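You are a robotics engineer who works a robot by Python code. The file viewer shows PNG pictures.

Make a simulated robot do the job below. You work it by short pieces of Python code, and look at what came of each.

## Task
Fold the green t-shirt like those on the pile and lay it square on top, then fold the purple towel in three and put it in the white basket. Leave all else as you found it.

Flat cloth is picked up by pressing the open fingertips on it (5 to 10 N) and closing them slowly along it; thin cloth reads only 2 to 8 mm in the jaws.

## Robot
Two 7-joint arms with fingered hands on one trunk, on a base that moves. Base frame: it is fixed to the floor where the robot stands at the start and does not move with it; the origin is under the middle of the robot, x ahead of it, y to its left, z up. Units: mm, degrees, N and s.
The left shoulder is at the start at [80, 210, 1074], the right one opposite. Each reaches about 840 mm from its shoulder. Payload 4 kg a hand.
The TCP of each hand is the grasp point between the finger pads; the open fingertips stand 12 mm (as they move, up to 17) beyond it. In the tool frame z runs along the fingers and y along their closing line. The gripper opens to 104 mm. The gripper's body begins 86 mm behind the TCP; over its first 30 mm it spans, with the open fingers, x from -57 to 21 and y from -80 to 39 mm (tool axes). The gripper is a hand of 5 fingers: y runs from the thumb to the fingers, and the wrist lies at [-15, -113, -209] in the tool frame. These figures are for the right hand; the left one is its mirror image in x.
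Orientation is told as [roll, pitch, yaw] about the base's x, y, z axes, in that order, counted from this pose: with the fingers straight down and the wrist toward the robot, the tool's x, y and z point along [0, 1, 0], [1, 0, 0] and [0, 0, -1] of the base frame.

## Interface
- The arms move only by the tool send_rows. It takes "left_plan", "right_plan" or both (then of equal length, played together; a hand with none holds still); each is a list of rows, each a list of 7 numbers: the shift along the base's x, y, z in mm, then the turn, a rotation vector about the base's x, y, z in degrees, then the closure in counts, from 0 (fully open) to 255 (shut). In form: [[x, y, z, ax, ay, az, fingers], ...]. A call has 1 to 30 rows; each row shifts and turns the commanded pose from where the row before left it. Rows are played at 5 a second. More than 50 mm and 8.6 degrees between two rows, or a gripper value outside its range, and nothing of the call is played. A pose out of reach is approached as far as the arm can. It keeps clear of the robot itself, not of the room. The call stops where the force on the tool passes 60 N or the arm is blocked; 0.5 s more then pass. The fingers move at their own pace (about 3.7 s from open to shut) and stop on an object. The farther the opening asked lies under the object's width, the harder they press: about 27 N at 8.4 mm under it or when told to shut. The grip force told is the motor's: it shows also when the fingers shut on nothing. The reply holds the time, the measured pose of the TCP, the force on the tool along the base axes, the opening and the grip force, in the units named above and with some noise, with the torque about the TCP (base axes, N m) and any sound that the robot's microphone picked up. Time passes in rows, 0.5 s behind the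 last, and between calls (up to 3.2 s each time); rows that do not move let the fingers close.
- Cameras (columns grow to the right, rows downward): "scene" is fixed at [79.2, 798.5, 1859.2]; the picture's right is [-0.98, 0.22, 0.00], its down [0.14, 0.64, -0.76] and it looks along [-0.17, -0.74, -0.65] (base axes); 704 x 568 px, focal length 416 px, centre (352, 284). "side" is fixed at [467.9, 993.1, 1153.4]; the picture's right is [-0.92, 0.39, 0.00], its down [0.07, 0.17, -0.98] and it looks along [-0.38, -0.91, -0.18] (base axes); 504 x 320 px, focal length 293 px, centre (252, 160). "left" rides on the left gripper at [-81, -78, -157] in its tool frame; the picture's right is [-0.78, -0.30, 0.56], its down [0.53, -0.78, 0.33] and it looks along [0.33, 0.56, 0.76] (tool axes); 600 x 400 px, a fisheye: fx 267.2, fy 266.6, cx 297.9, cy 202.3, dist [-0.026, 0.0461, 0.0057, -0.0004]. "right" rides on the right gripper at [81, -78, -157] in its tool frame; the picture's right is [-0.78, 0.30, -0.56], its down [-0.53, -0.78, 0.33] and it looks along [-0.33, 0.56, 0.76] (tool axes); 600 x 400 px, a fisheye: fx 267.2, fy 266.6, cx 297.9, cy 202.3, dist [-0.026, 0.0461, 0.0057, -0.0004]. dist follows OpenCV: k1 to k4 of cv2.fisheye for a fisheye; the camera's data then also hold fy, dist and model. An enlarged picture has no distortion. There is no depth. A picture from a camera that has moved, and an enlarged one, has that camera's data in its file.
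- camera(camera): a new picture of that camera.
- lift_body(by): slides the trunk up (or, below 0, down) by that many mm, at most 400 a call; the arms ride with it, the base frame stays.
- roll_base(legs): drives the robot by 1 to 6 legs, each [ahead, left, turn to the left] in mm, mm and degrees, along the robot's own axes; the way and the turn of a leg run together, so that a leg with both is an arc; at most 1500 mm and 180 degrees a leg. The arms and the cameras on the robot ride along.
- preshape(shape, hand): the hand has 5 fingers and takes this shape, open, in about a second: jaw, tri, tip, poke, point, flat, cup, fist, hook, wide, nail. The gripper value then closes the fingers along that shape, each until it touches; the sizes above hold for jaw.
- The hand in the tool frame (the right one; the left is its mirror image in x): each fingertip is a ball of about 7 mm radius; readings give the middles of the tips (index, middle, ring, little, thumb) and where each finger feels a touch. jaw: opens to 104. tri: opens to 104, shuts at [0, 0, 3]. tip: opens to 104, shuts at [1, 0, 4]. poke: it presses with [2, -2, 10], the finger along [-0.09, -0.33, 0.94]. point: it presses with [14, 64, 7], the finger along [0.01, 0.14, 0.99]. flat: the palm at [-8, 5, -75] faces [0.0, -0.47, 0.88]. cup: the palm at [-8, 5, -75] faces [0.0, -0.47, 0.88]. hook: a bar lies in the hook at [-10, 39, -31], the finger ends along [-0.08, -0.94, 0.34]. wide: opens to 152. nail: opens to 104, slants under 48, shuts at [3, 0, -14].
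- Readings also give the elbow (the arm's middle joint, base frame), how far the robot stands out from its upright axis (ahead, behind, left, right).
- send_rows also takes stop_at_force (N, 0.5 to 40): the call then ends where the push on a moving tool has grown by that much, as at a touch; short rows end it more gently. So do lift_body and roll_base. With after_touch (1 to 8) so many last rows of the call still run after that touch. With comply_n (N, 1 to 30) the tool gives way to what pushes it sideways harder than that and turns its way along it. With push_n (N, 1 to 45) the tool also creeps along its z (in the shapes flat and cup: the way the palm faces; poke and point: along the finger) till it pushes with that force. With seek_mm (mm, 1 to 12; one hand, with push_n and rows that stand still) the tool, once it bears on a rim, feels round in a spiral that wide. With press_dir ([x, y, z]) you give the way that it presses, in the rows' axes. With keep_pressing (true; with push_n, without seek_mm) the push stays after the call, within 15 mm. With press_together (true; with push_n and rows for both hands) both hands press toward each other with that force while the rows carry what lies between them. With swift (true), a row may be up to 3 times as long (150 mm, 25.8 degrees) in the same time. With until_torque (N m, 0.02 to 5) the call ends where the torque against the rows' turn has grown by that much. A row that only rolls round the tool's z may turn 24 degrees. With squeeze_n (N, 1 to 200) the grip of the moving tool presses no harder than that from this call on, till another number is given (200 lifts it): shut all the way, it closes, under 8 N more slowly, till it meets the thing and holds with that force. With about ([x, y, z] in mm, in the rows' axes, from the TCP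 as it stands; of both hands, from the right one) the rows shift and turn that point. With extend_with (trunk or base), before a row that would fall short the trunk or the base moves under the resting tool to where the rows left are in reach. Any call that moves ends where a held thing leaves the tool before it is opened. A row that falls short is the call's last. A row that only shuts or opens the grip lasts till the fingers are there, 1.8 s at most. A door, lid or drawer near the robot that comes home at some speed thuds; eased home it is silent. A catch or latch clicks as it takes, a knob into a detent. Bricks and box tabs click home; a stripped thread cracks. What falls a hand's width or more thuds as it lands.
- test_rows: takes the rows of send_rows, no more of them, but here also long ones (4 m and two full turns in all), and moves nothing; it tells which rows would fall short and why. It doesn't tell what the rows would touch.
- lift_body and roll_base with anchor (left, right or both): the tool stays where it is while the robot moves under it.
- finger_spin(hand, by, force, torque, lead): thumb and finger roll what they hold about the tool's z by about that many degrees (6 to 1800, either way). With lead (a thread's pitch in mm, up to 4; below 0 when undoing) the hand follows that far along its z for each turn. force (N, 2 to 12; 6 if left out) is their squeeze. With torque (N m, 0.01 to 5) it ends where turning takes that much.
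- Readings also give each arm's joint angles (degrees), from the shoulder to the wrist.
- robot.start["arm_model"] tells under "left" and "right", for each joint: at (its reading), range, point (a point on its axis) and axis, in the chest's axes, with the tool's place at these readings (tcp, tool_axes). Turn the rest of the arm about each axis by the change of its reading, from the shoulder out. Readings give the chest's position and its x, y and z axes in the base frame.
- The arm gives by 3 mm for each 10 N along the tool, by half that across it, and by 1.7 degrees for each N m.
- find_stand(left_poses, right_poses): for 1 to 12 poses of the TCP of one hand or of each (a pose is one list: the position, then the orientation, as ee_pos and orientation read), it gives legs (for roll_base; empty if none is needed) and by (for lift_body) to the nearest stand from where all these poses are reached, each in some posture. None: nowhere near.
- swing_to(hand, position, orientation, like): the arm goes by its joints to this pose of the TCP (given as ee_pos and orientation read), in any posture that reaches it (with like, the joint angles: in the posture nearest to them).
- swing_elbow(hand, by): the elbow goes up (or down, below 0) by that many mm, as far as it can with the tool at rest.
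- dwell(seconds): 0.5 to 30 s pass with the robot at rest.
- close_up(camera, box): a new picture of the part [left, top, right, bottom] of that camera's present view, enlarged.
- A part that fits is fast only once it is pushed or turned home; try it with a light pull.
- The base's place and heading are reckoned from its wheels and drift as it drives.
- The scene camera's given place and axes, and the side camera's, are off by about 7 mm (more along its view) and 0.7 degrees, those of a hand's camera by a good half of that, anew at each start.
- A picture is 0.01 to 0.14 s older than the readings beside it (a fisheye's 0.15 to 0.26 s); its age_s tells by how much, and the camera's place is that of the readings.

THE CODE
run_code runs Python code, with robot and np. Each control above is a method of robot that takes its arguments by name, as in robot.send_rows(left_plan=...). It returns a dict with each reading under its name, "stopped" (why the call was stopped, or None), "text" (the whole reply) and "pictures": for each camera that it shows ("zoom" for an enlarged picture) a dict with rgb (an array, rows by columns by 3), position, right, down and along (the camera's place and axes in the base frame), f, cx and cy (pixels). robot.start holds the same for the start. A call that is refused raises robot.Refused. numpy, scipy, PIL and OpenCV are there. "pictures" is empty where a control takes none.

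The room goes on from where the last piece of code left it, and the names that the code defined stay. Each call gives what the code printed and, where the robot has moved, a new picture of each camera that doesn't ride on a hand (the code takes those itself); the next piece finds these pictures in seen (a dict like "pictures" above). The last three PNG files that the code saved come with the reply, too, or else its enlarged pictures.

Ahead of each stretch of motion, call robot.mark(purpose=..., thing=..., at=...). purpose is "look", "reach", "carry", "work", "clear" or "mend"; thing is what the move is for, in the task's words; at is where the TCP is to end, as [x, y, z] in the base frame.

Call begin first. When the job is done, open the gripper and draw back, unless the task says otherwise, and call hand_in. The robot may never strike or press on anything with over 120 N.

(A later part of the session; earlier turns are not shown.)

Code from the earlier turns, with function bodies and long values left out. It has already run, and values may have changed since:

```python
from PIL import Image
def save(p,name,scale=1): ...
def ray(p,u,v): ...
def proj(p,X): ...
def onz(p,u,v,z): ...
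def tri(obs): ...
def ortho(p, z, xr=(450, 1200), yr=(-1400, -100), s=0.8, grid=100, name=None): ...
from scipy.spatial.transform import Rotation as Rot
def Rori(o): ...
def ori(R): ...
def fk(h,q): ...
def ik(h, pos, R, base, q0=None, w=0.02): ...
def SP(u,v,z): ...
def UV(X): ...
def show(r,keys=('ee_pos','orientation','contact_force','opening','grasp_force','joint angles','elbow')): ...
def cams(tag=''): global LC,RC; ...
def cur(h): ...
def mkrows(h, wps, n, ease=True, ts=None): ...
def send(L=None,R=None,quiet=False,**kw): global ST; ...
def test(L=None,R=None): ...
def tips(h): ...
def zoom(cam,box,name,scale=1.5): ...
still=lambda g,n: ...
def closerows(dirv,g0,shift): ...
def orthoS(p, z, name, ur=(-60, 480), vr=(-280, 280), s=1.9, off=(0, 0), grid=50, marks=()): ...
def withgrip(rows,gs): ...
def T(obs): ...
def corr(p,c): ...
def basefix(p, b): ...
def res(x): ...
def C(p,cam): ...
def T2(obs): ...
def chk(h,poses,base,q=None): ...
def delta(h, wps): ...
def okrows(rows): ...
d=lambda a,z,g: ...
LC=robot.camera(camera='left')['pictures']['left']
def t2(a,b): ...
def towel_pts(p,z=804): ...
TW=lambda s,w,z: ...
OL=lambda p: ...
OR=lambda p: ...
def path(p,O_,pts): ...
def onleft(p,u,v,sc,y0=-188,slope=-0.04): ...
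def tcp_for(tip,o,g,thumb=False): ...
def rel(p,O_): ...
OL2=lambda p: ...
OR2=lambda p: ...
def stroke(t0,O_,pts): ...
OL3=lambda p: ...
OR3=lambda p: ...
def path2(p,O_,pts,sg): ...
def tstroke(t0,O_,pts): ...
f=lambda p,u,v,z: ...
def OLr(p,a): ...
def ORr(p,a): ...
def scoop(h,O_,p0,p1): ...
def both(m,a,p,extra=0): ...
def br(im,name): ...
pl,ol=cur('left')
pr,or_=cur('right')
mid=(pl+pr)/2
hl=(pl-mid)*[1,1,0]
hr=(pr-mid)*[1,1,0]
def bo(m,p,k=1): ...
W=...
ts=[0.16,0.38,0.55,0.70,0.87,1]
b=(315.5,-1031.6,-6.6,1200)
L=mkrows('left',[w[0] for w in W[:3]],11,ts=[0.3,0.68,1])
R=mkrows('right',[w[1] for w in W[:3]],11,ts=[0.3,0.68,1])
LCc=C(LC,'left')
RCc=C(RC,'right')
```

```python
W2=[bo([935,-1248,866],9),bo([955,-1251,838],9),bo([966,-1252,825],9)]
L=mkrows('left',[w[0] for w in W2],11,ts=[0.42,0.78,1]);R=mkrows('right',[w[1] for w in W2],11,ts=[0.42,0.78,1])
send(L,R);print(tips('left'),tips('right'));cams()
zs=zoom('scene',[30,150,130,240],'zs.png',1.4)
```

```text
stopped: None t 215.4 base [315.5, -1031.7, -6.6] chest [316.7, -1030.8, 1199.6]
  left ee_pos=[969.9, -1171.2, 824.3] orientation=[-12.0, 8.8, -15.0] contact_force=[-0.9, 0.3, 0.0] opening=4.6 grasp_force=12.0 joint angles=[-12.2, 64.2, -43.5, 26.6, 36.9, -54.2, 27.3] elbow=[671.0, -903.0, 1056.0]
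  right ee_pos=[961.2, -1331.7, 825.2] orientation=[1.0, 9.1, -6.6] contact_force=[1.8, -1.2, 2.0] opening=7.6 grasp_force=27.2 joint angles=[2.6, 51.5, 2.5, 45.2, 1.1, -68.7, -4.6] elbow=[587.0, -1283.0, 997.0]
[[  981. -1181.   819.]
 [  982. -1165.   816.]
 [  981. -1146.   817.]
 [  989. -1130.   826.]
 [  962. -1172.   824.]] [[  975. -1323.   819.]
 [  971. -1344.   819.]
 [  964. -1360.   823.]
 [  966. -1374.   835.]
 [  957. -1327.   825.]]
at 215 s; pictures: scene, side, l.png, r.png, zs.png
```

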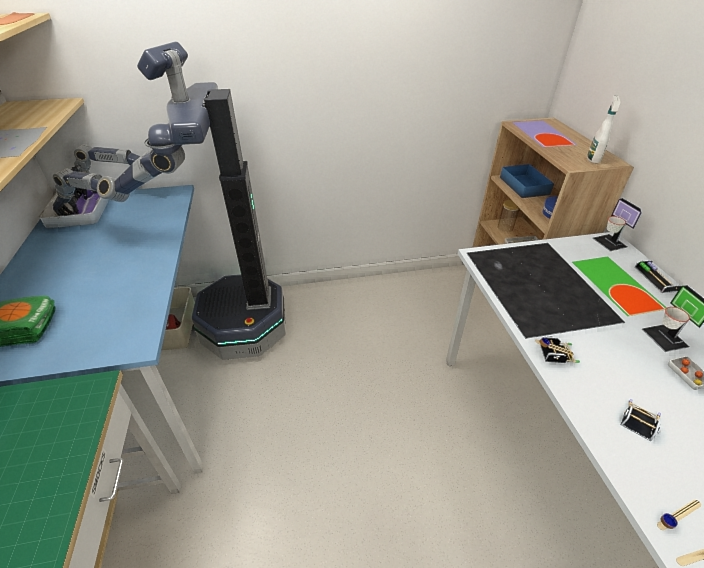

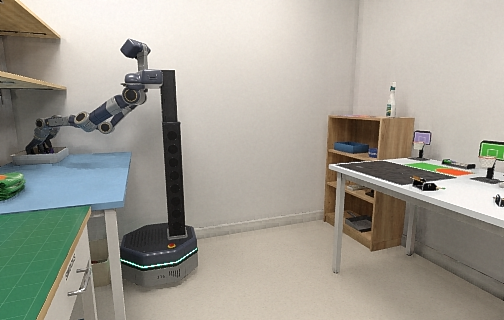

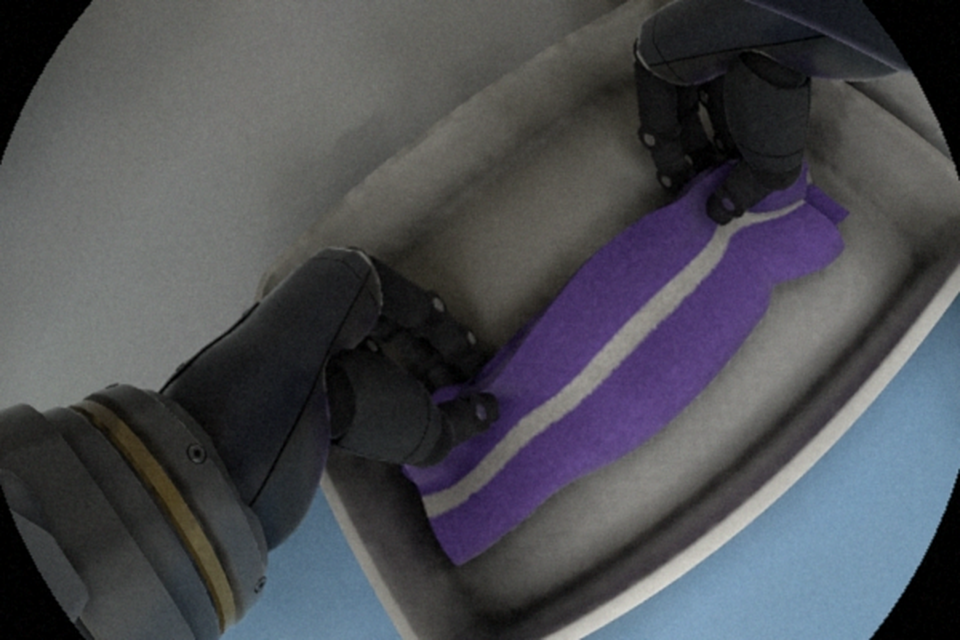

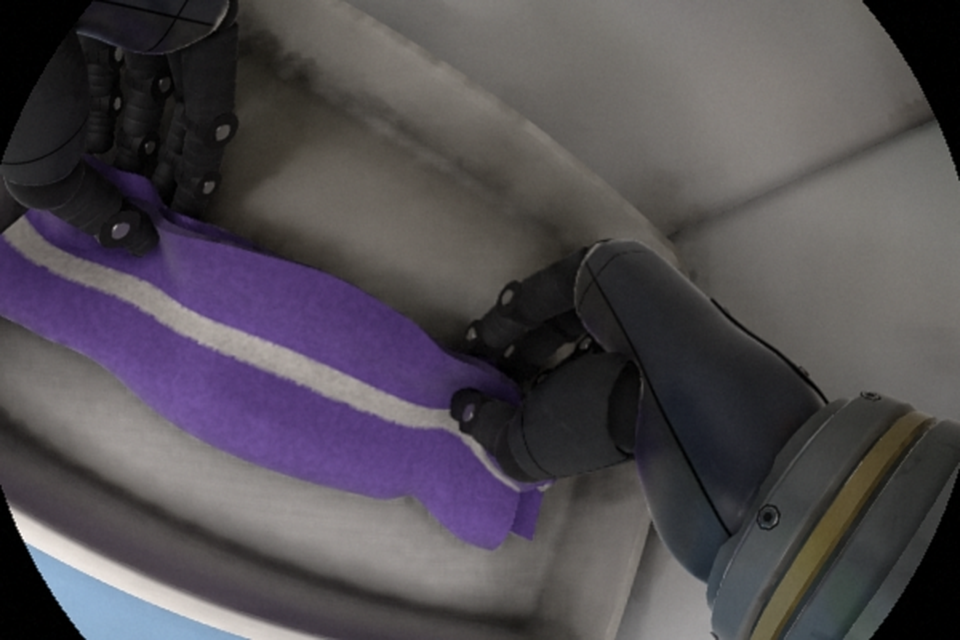

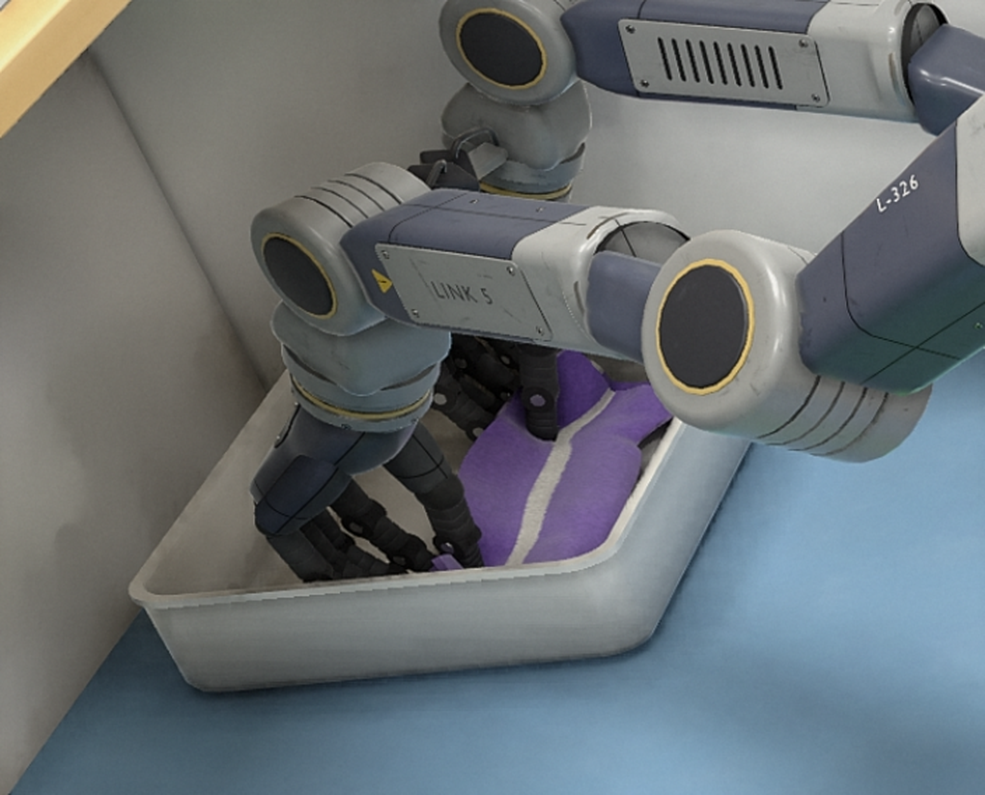

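```python
robot.mark(purpose='clear',thing='purple towel',at=[965,-1250,900])
tl=tips('left')[4];tr=tips('right')[4]
oL=[-12,3,-15];oR=[1,3,-6.5]
a=tcp_for(tl+[2,0,4],oL,150,True);b=tcp_for(tr+[2,0,4],oR,150,True);print(a,b)
L=mkrows('left',[(a,oL,150)],9,ease=False);R=mkrows('right',[(b,oR,150)],9,ease=False)
gs=[228,216,204,192,180,168,156,150,150]
withgrip(L,gs);withgrip(R,gs)
up=[[0,0,5,0,0,0,150],[-1,0,11,0,0,0,150],[-3,1,16,0,0,0,150],[-5,1,17,0,0,0,150],[-6,1,14,0,0,0,150],[-5,1,8,0,0,0,150]]
L+=up;R+=[list(u) for u in up]
t=test(L,R)
if 'every row' in t['text']:
    send(L,R);print(tips('left'),tips('right'));cams()
```

```text
[  992.24975586 -1178.8161382    829.90569994] [  987.86160365 -1330.34984298   830.98154618]
TEST every row is in reach
left fingertips at the last pose, as now bent (base frame): [[984.0, -1184.0, 897.0], [986.0, -1168.0, 893.0], [984.0, -1149.0, 894.0], [991.0, -1133.0, 904.0], [965.0, -1175.0, 900.0]]
right fingertips at the last pose, as now bent (base frame): [[982.0, -1318.0, 897.0], [979.0, -1340.0, 897.0], [971.0, -1355.0, 901.0], [972.0, -1370.0, 912.0], [965.0, -1322.0, 902.0]]
stopped: None t 219.6 base [315.5, -1031.7, -6.6] chest [317.0, -1030.7, 1199.5]
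  left ee_pos=[972.7, -1174.4, 901.4] orientation=[-11.7, 2.9, -15.1] contact_force=[-0.3, 0.3, 0.5] opening=41.9 grasp_force=0.1 joint angles=[-7.4, 64.3, -44.1, 43.4, 31.4, -62.3, 33.5] elbow=[676.0, -881.0, 1057.0]
  right ee_pos=[968.0, -1327.2, 901.4] orientation=[0.9, 3.3, -6.2] contact_force=[0.8, -0.8, -1.0] opening=42.8 grasp_force=0.2 joint angles=[2.0, 52.3, 2.4, 57.2, 1.4, -75.7, -4.2] elbow=[590.0, -1281.0, 1000.0]
[[  999. -1188.   897.]
 [ 1002. -1172.   894.]
 [ 1008. -1156.   894.]
 [ 1015. -1139.   902.]
 [  944. -1167.   900.]] [[  997. -1325.   895.]
 [  996. -1341.   895.]
 [  994. -1358.   899.]
 [  995. -1374.   911.]
 [  939. -1324.   900.]]
at 220 s; pictures: scene, side, l.png, r.png
```

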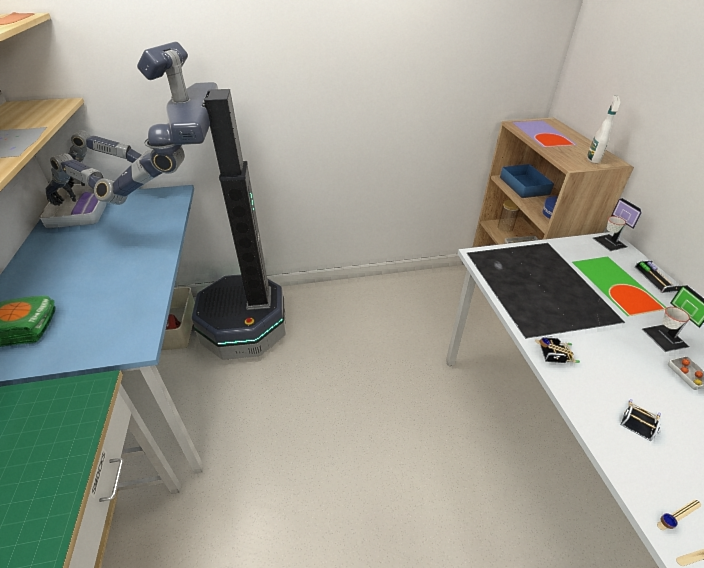

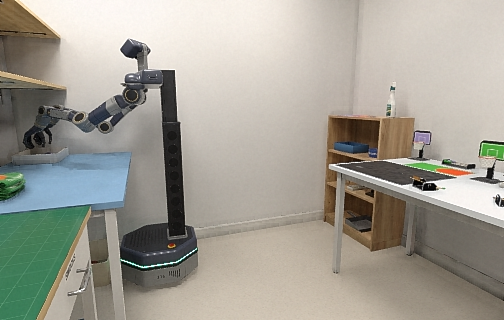

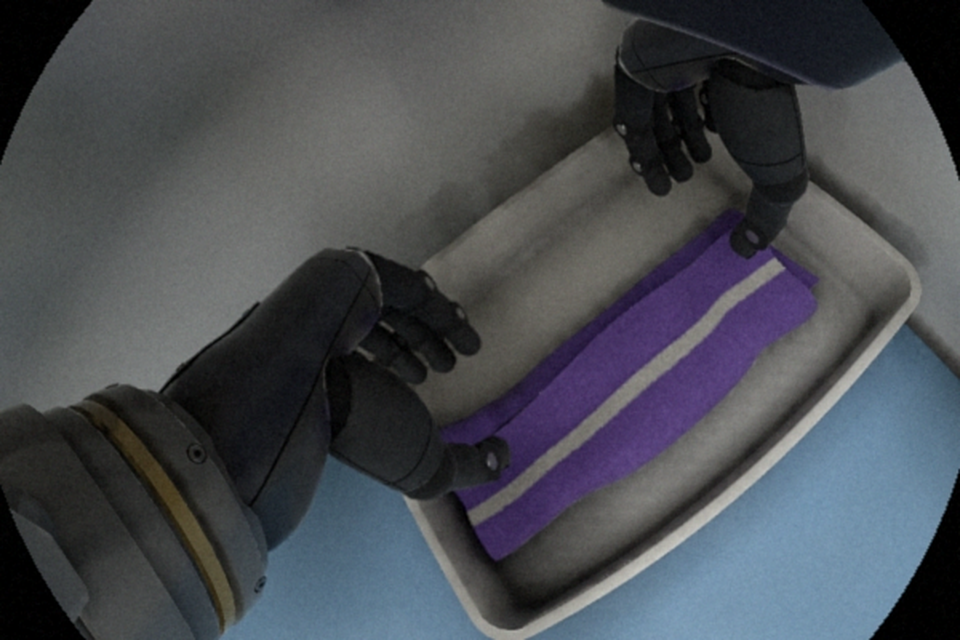

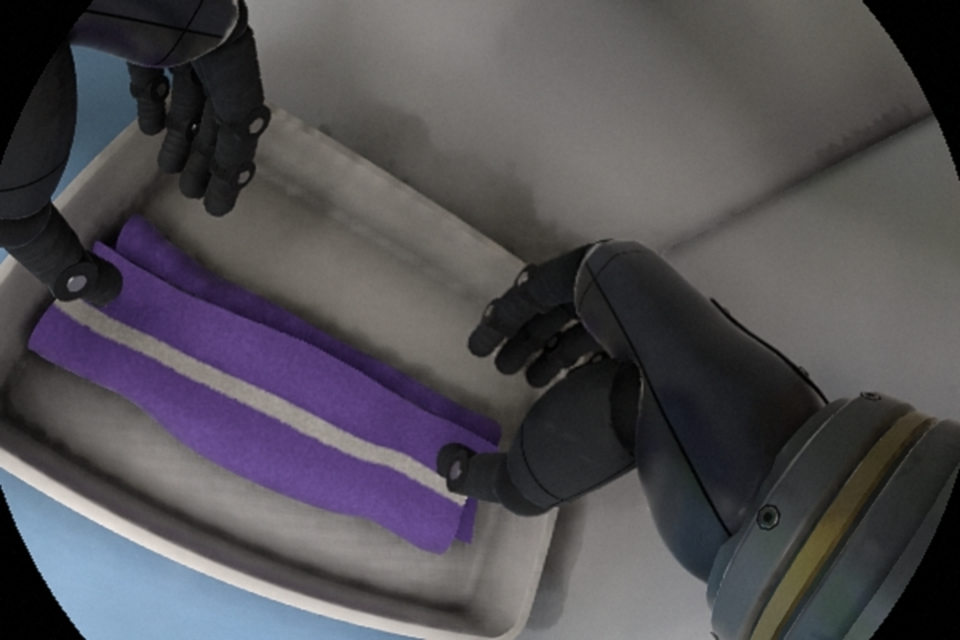

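```python
LCc=C(LC,'left');RCc=C(RC,'right')
br(ortho(LCc,822,(830,1120),(-1450,-1060),2.4,50),'o1.png')
br(ortho(RCc,822,(830,1120),(-1450,-1060),2.4,50),'o2.png')
zs=zoom('scene',[35,170,115,235],'zs.png',1.4)
```

```text
at 220 s; pictures: o1.png, o2.png, zs.png
```

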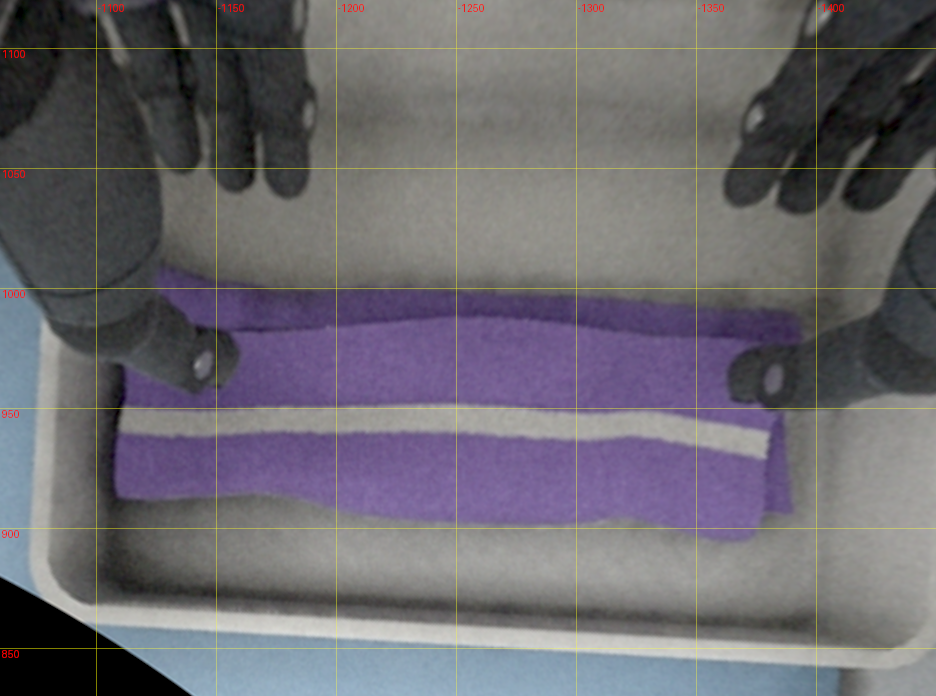

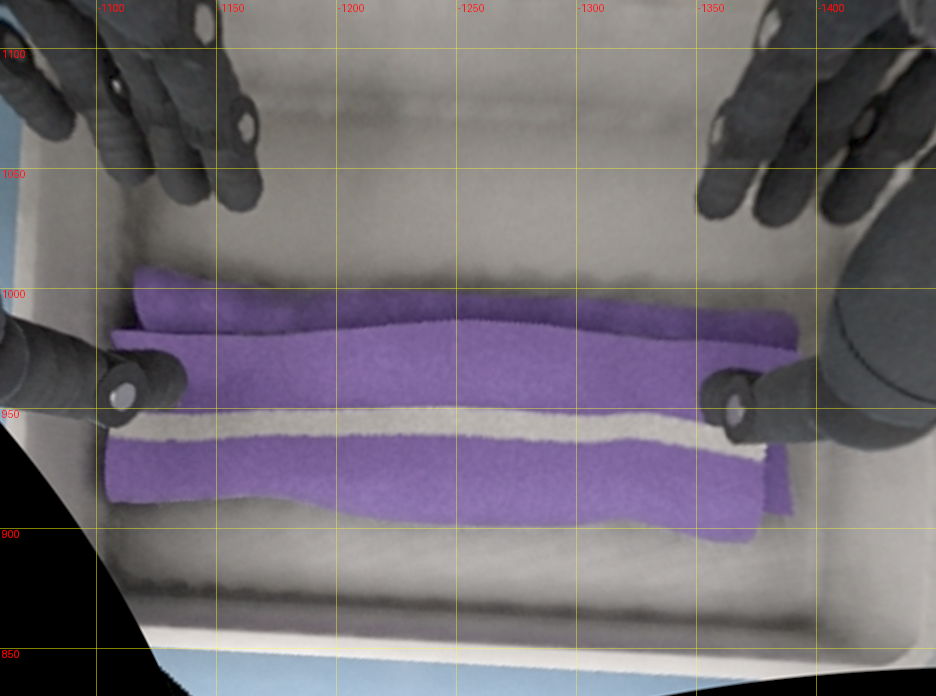

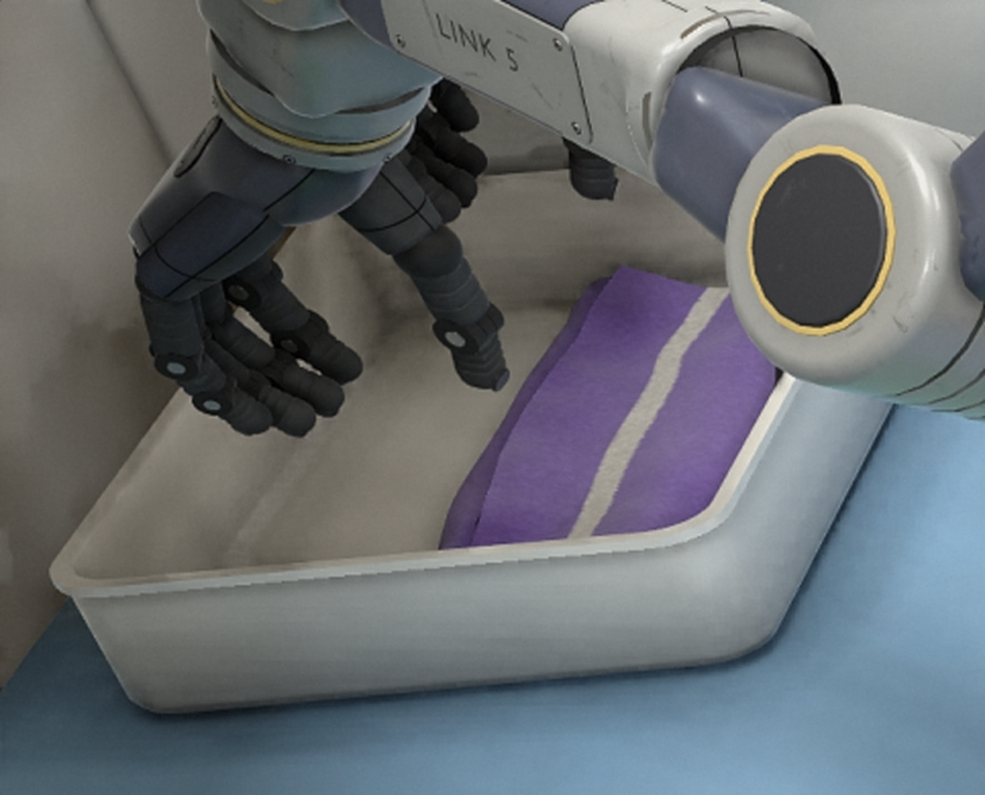

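```python
robot.mark(purpose='clear',thing='purple towel',at=[735,-1160,950])
L=mkrows('left',[((915,-1150,938),[-9,-4,-15],90),((740,-1040,952),[-3,-12,-15],0)],13,ts=[0.33,1])
R=mkrows('right',[((910,-1316,938),[1,-4,-6.5],90),((725,-1275,952),[0,-12,-6.5],0)],13,ts=[0.33,1])
gs=np.maximum(0,150-np.arange(1,14)*13);withgrip(L,gs);withgrip(R,gs)
print(okrows(L),okrows(R));t=test(L,R)
if 'every row' in t['text']:
    send(L,R)
    z1=zoom('scene',[0,170,130,370],'z1.png',1.5)
    z2=zoom('scene',[0,280,80,360],'z2.png',1.4)
    z3=zoom('side',[0,130,90,210],'z3.png',1.8)
```

```text
(np.float64(28.6), np.float64(1.8)) (np.float64(26.1), np.float64(1.7))
TEST every row is in reach
left fingertips at the last pose, as now bent (base frame): [[766.0, -1053.0, 954.0], [770.0, -1037.0, 953.0], [774.0, -1020.0, 956.0], [778.0, -1005.0, 967.0], [712.0, -1033.0, 943.0]]
right fingertips at the last pose, as now bent (base frame): [[755.0, -1272.0, 954.0], [753.0, -1289.0, 954.0], [750.0, -1306.0, 958.0], [748.0, -1320.0, 970.0], [698.0, -1271.0, 943.0]]
stopped: None t 222.7 base [315.5, -1031.7, -6.6] chest [315.3, -1030.0, 1200.0]
  left ee_pos=[740.1, -1040.1, 952.5] orientation=[-3.4, -11.8, -14.8] contact_force=[-1.7, 1.2, -1.1] opening=98.0 grasp_force=0.0 joint angles=[29.5, 27.3, -71.6, 125.5, -2.1, -93.0, 41.8] elbow=[531.0, -762.0, 931.0]
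  right ee_pos=[725.5, -1274.9, 952.0] orientation=[-0.1, -12.0, -6.7] contact_force=[2.6, -1.3, -1.3] opening=96.1 grasp_force=0.1 joint angles=[-1.4, 6.3, 1.5, 131.0, -0.1, -88.2, -0.2] elbow=[381.0, -1248.0, 900.0]
at 224 s; pictures: scene, side, z1.png, z2.png, z3.png
```

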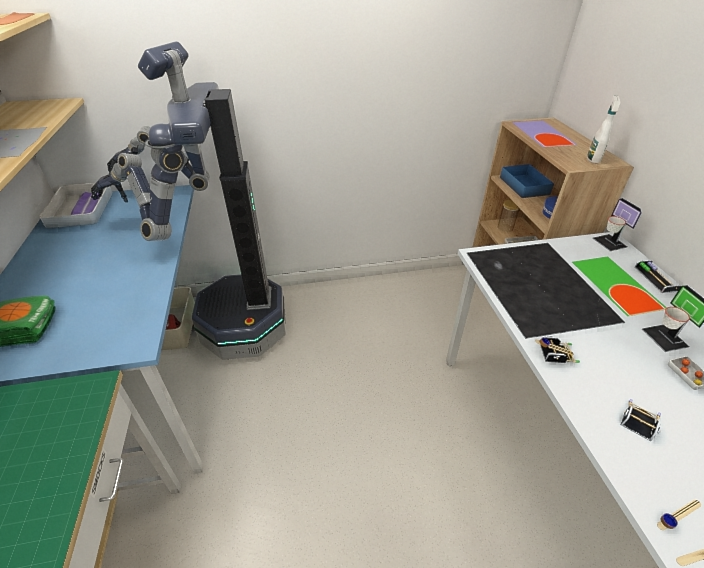

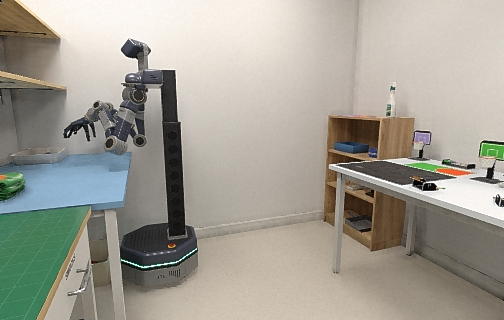

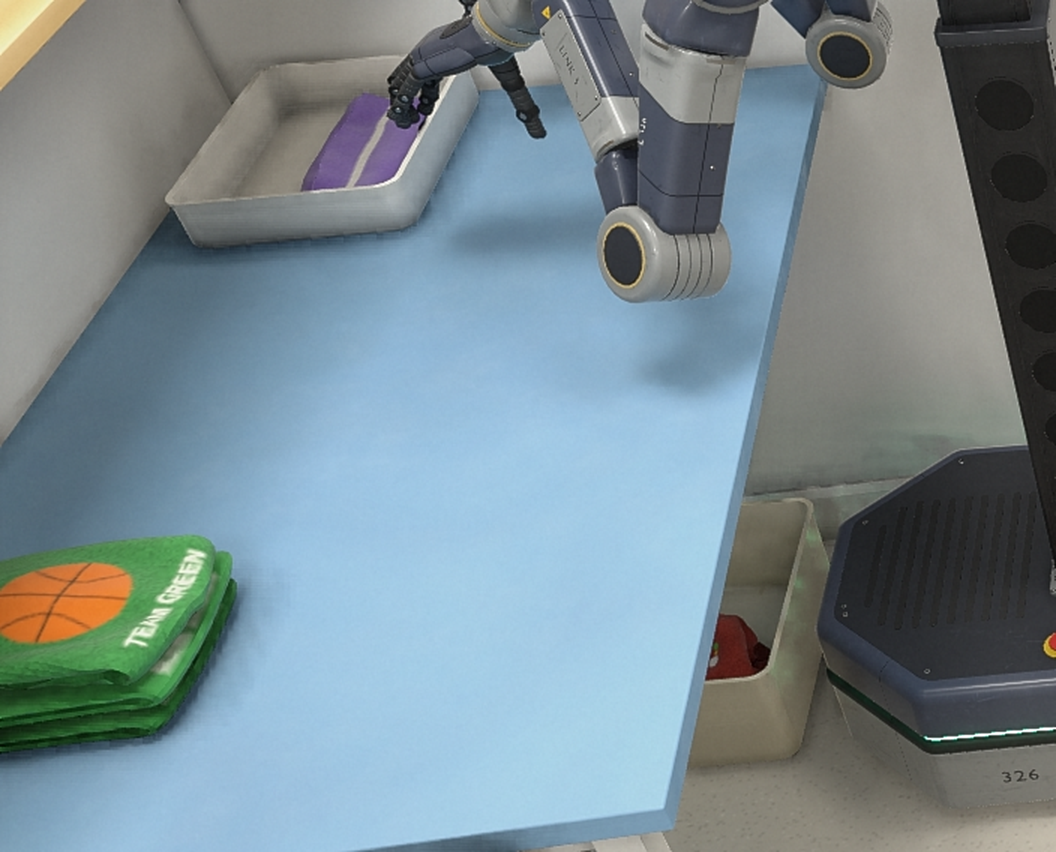

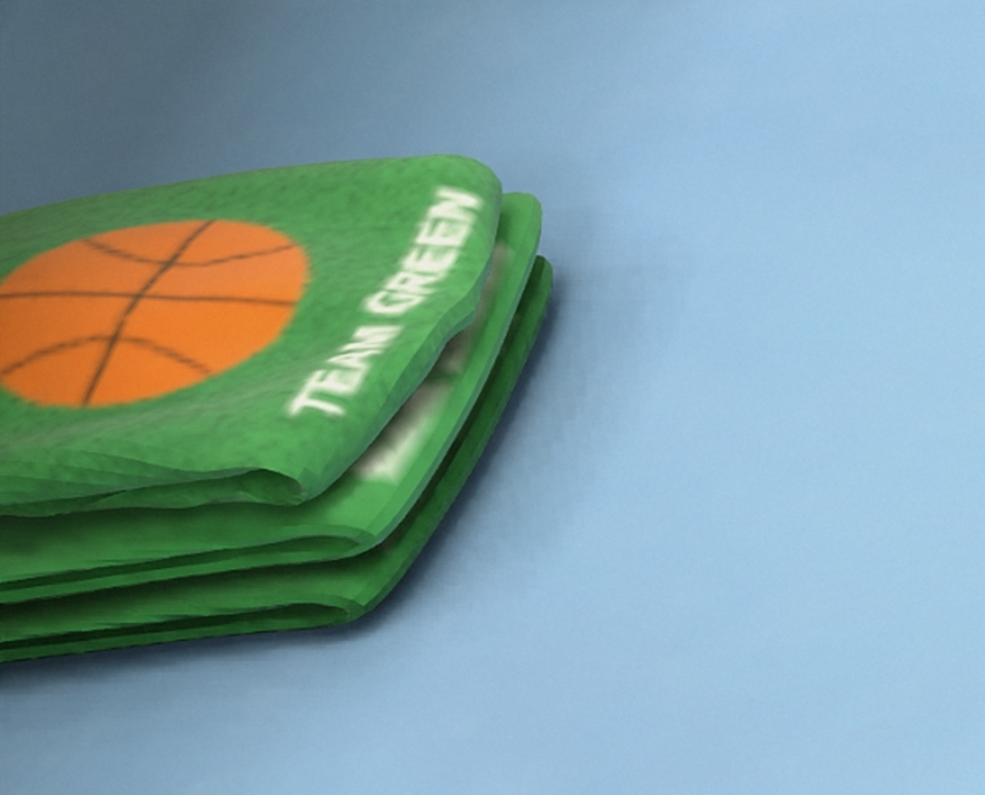

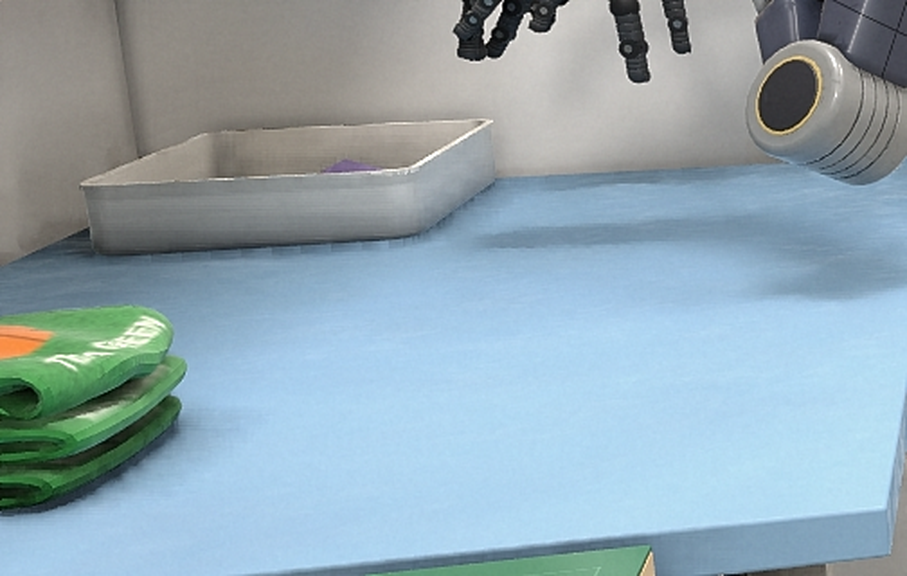

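Request:
hand_in()

```text
Handed in.
```

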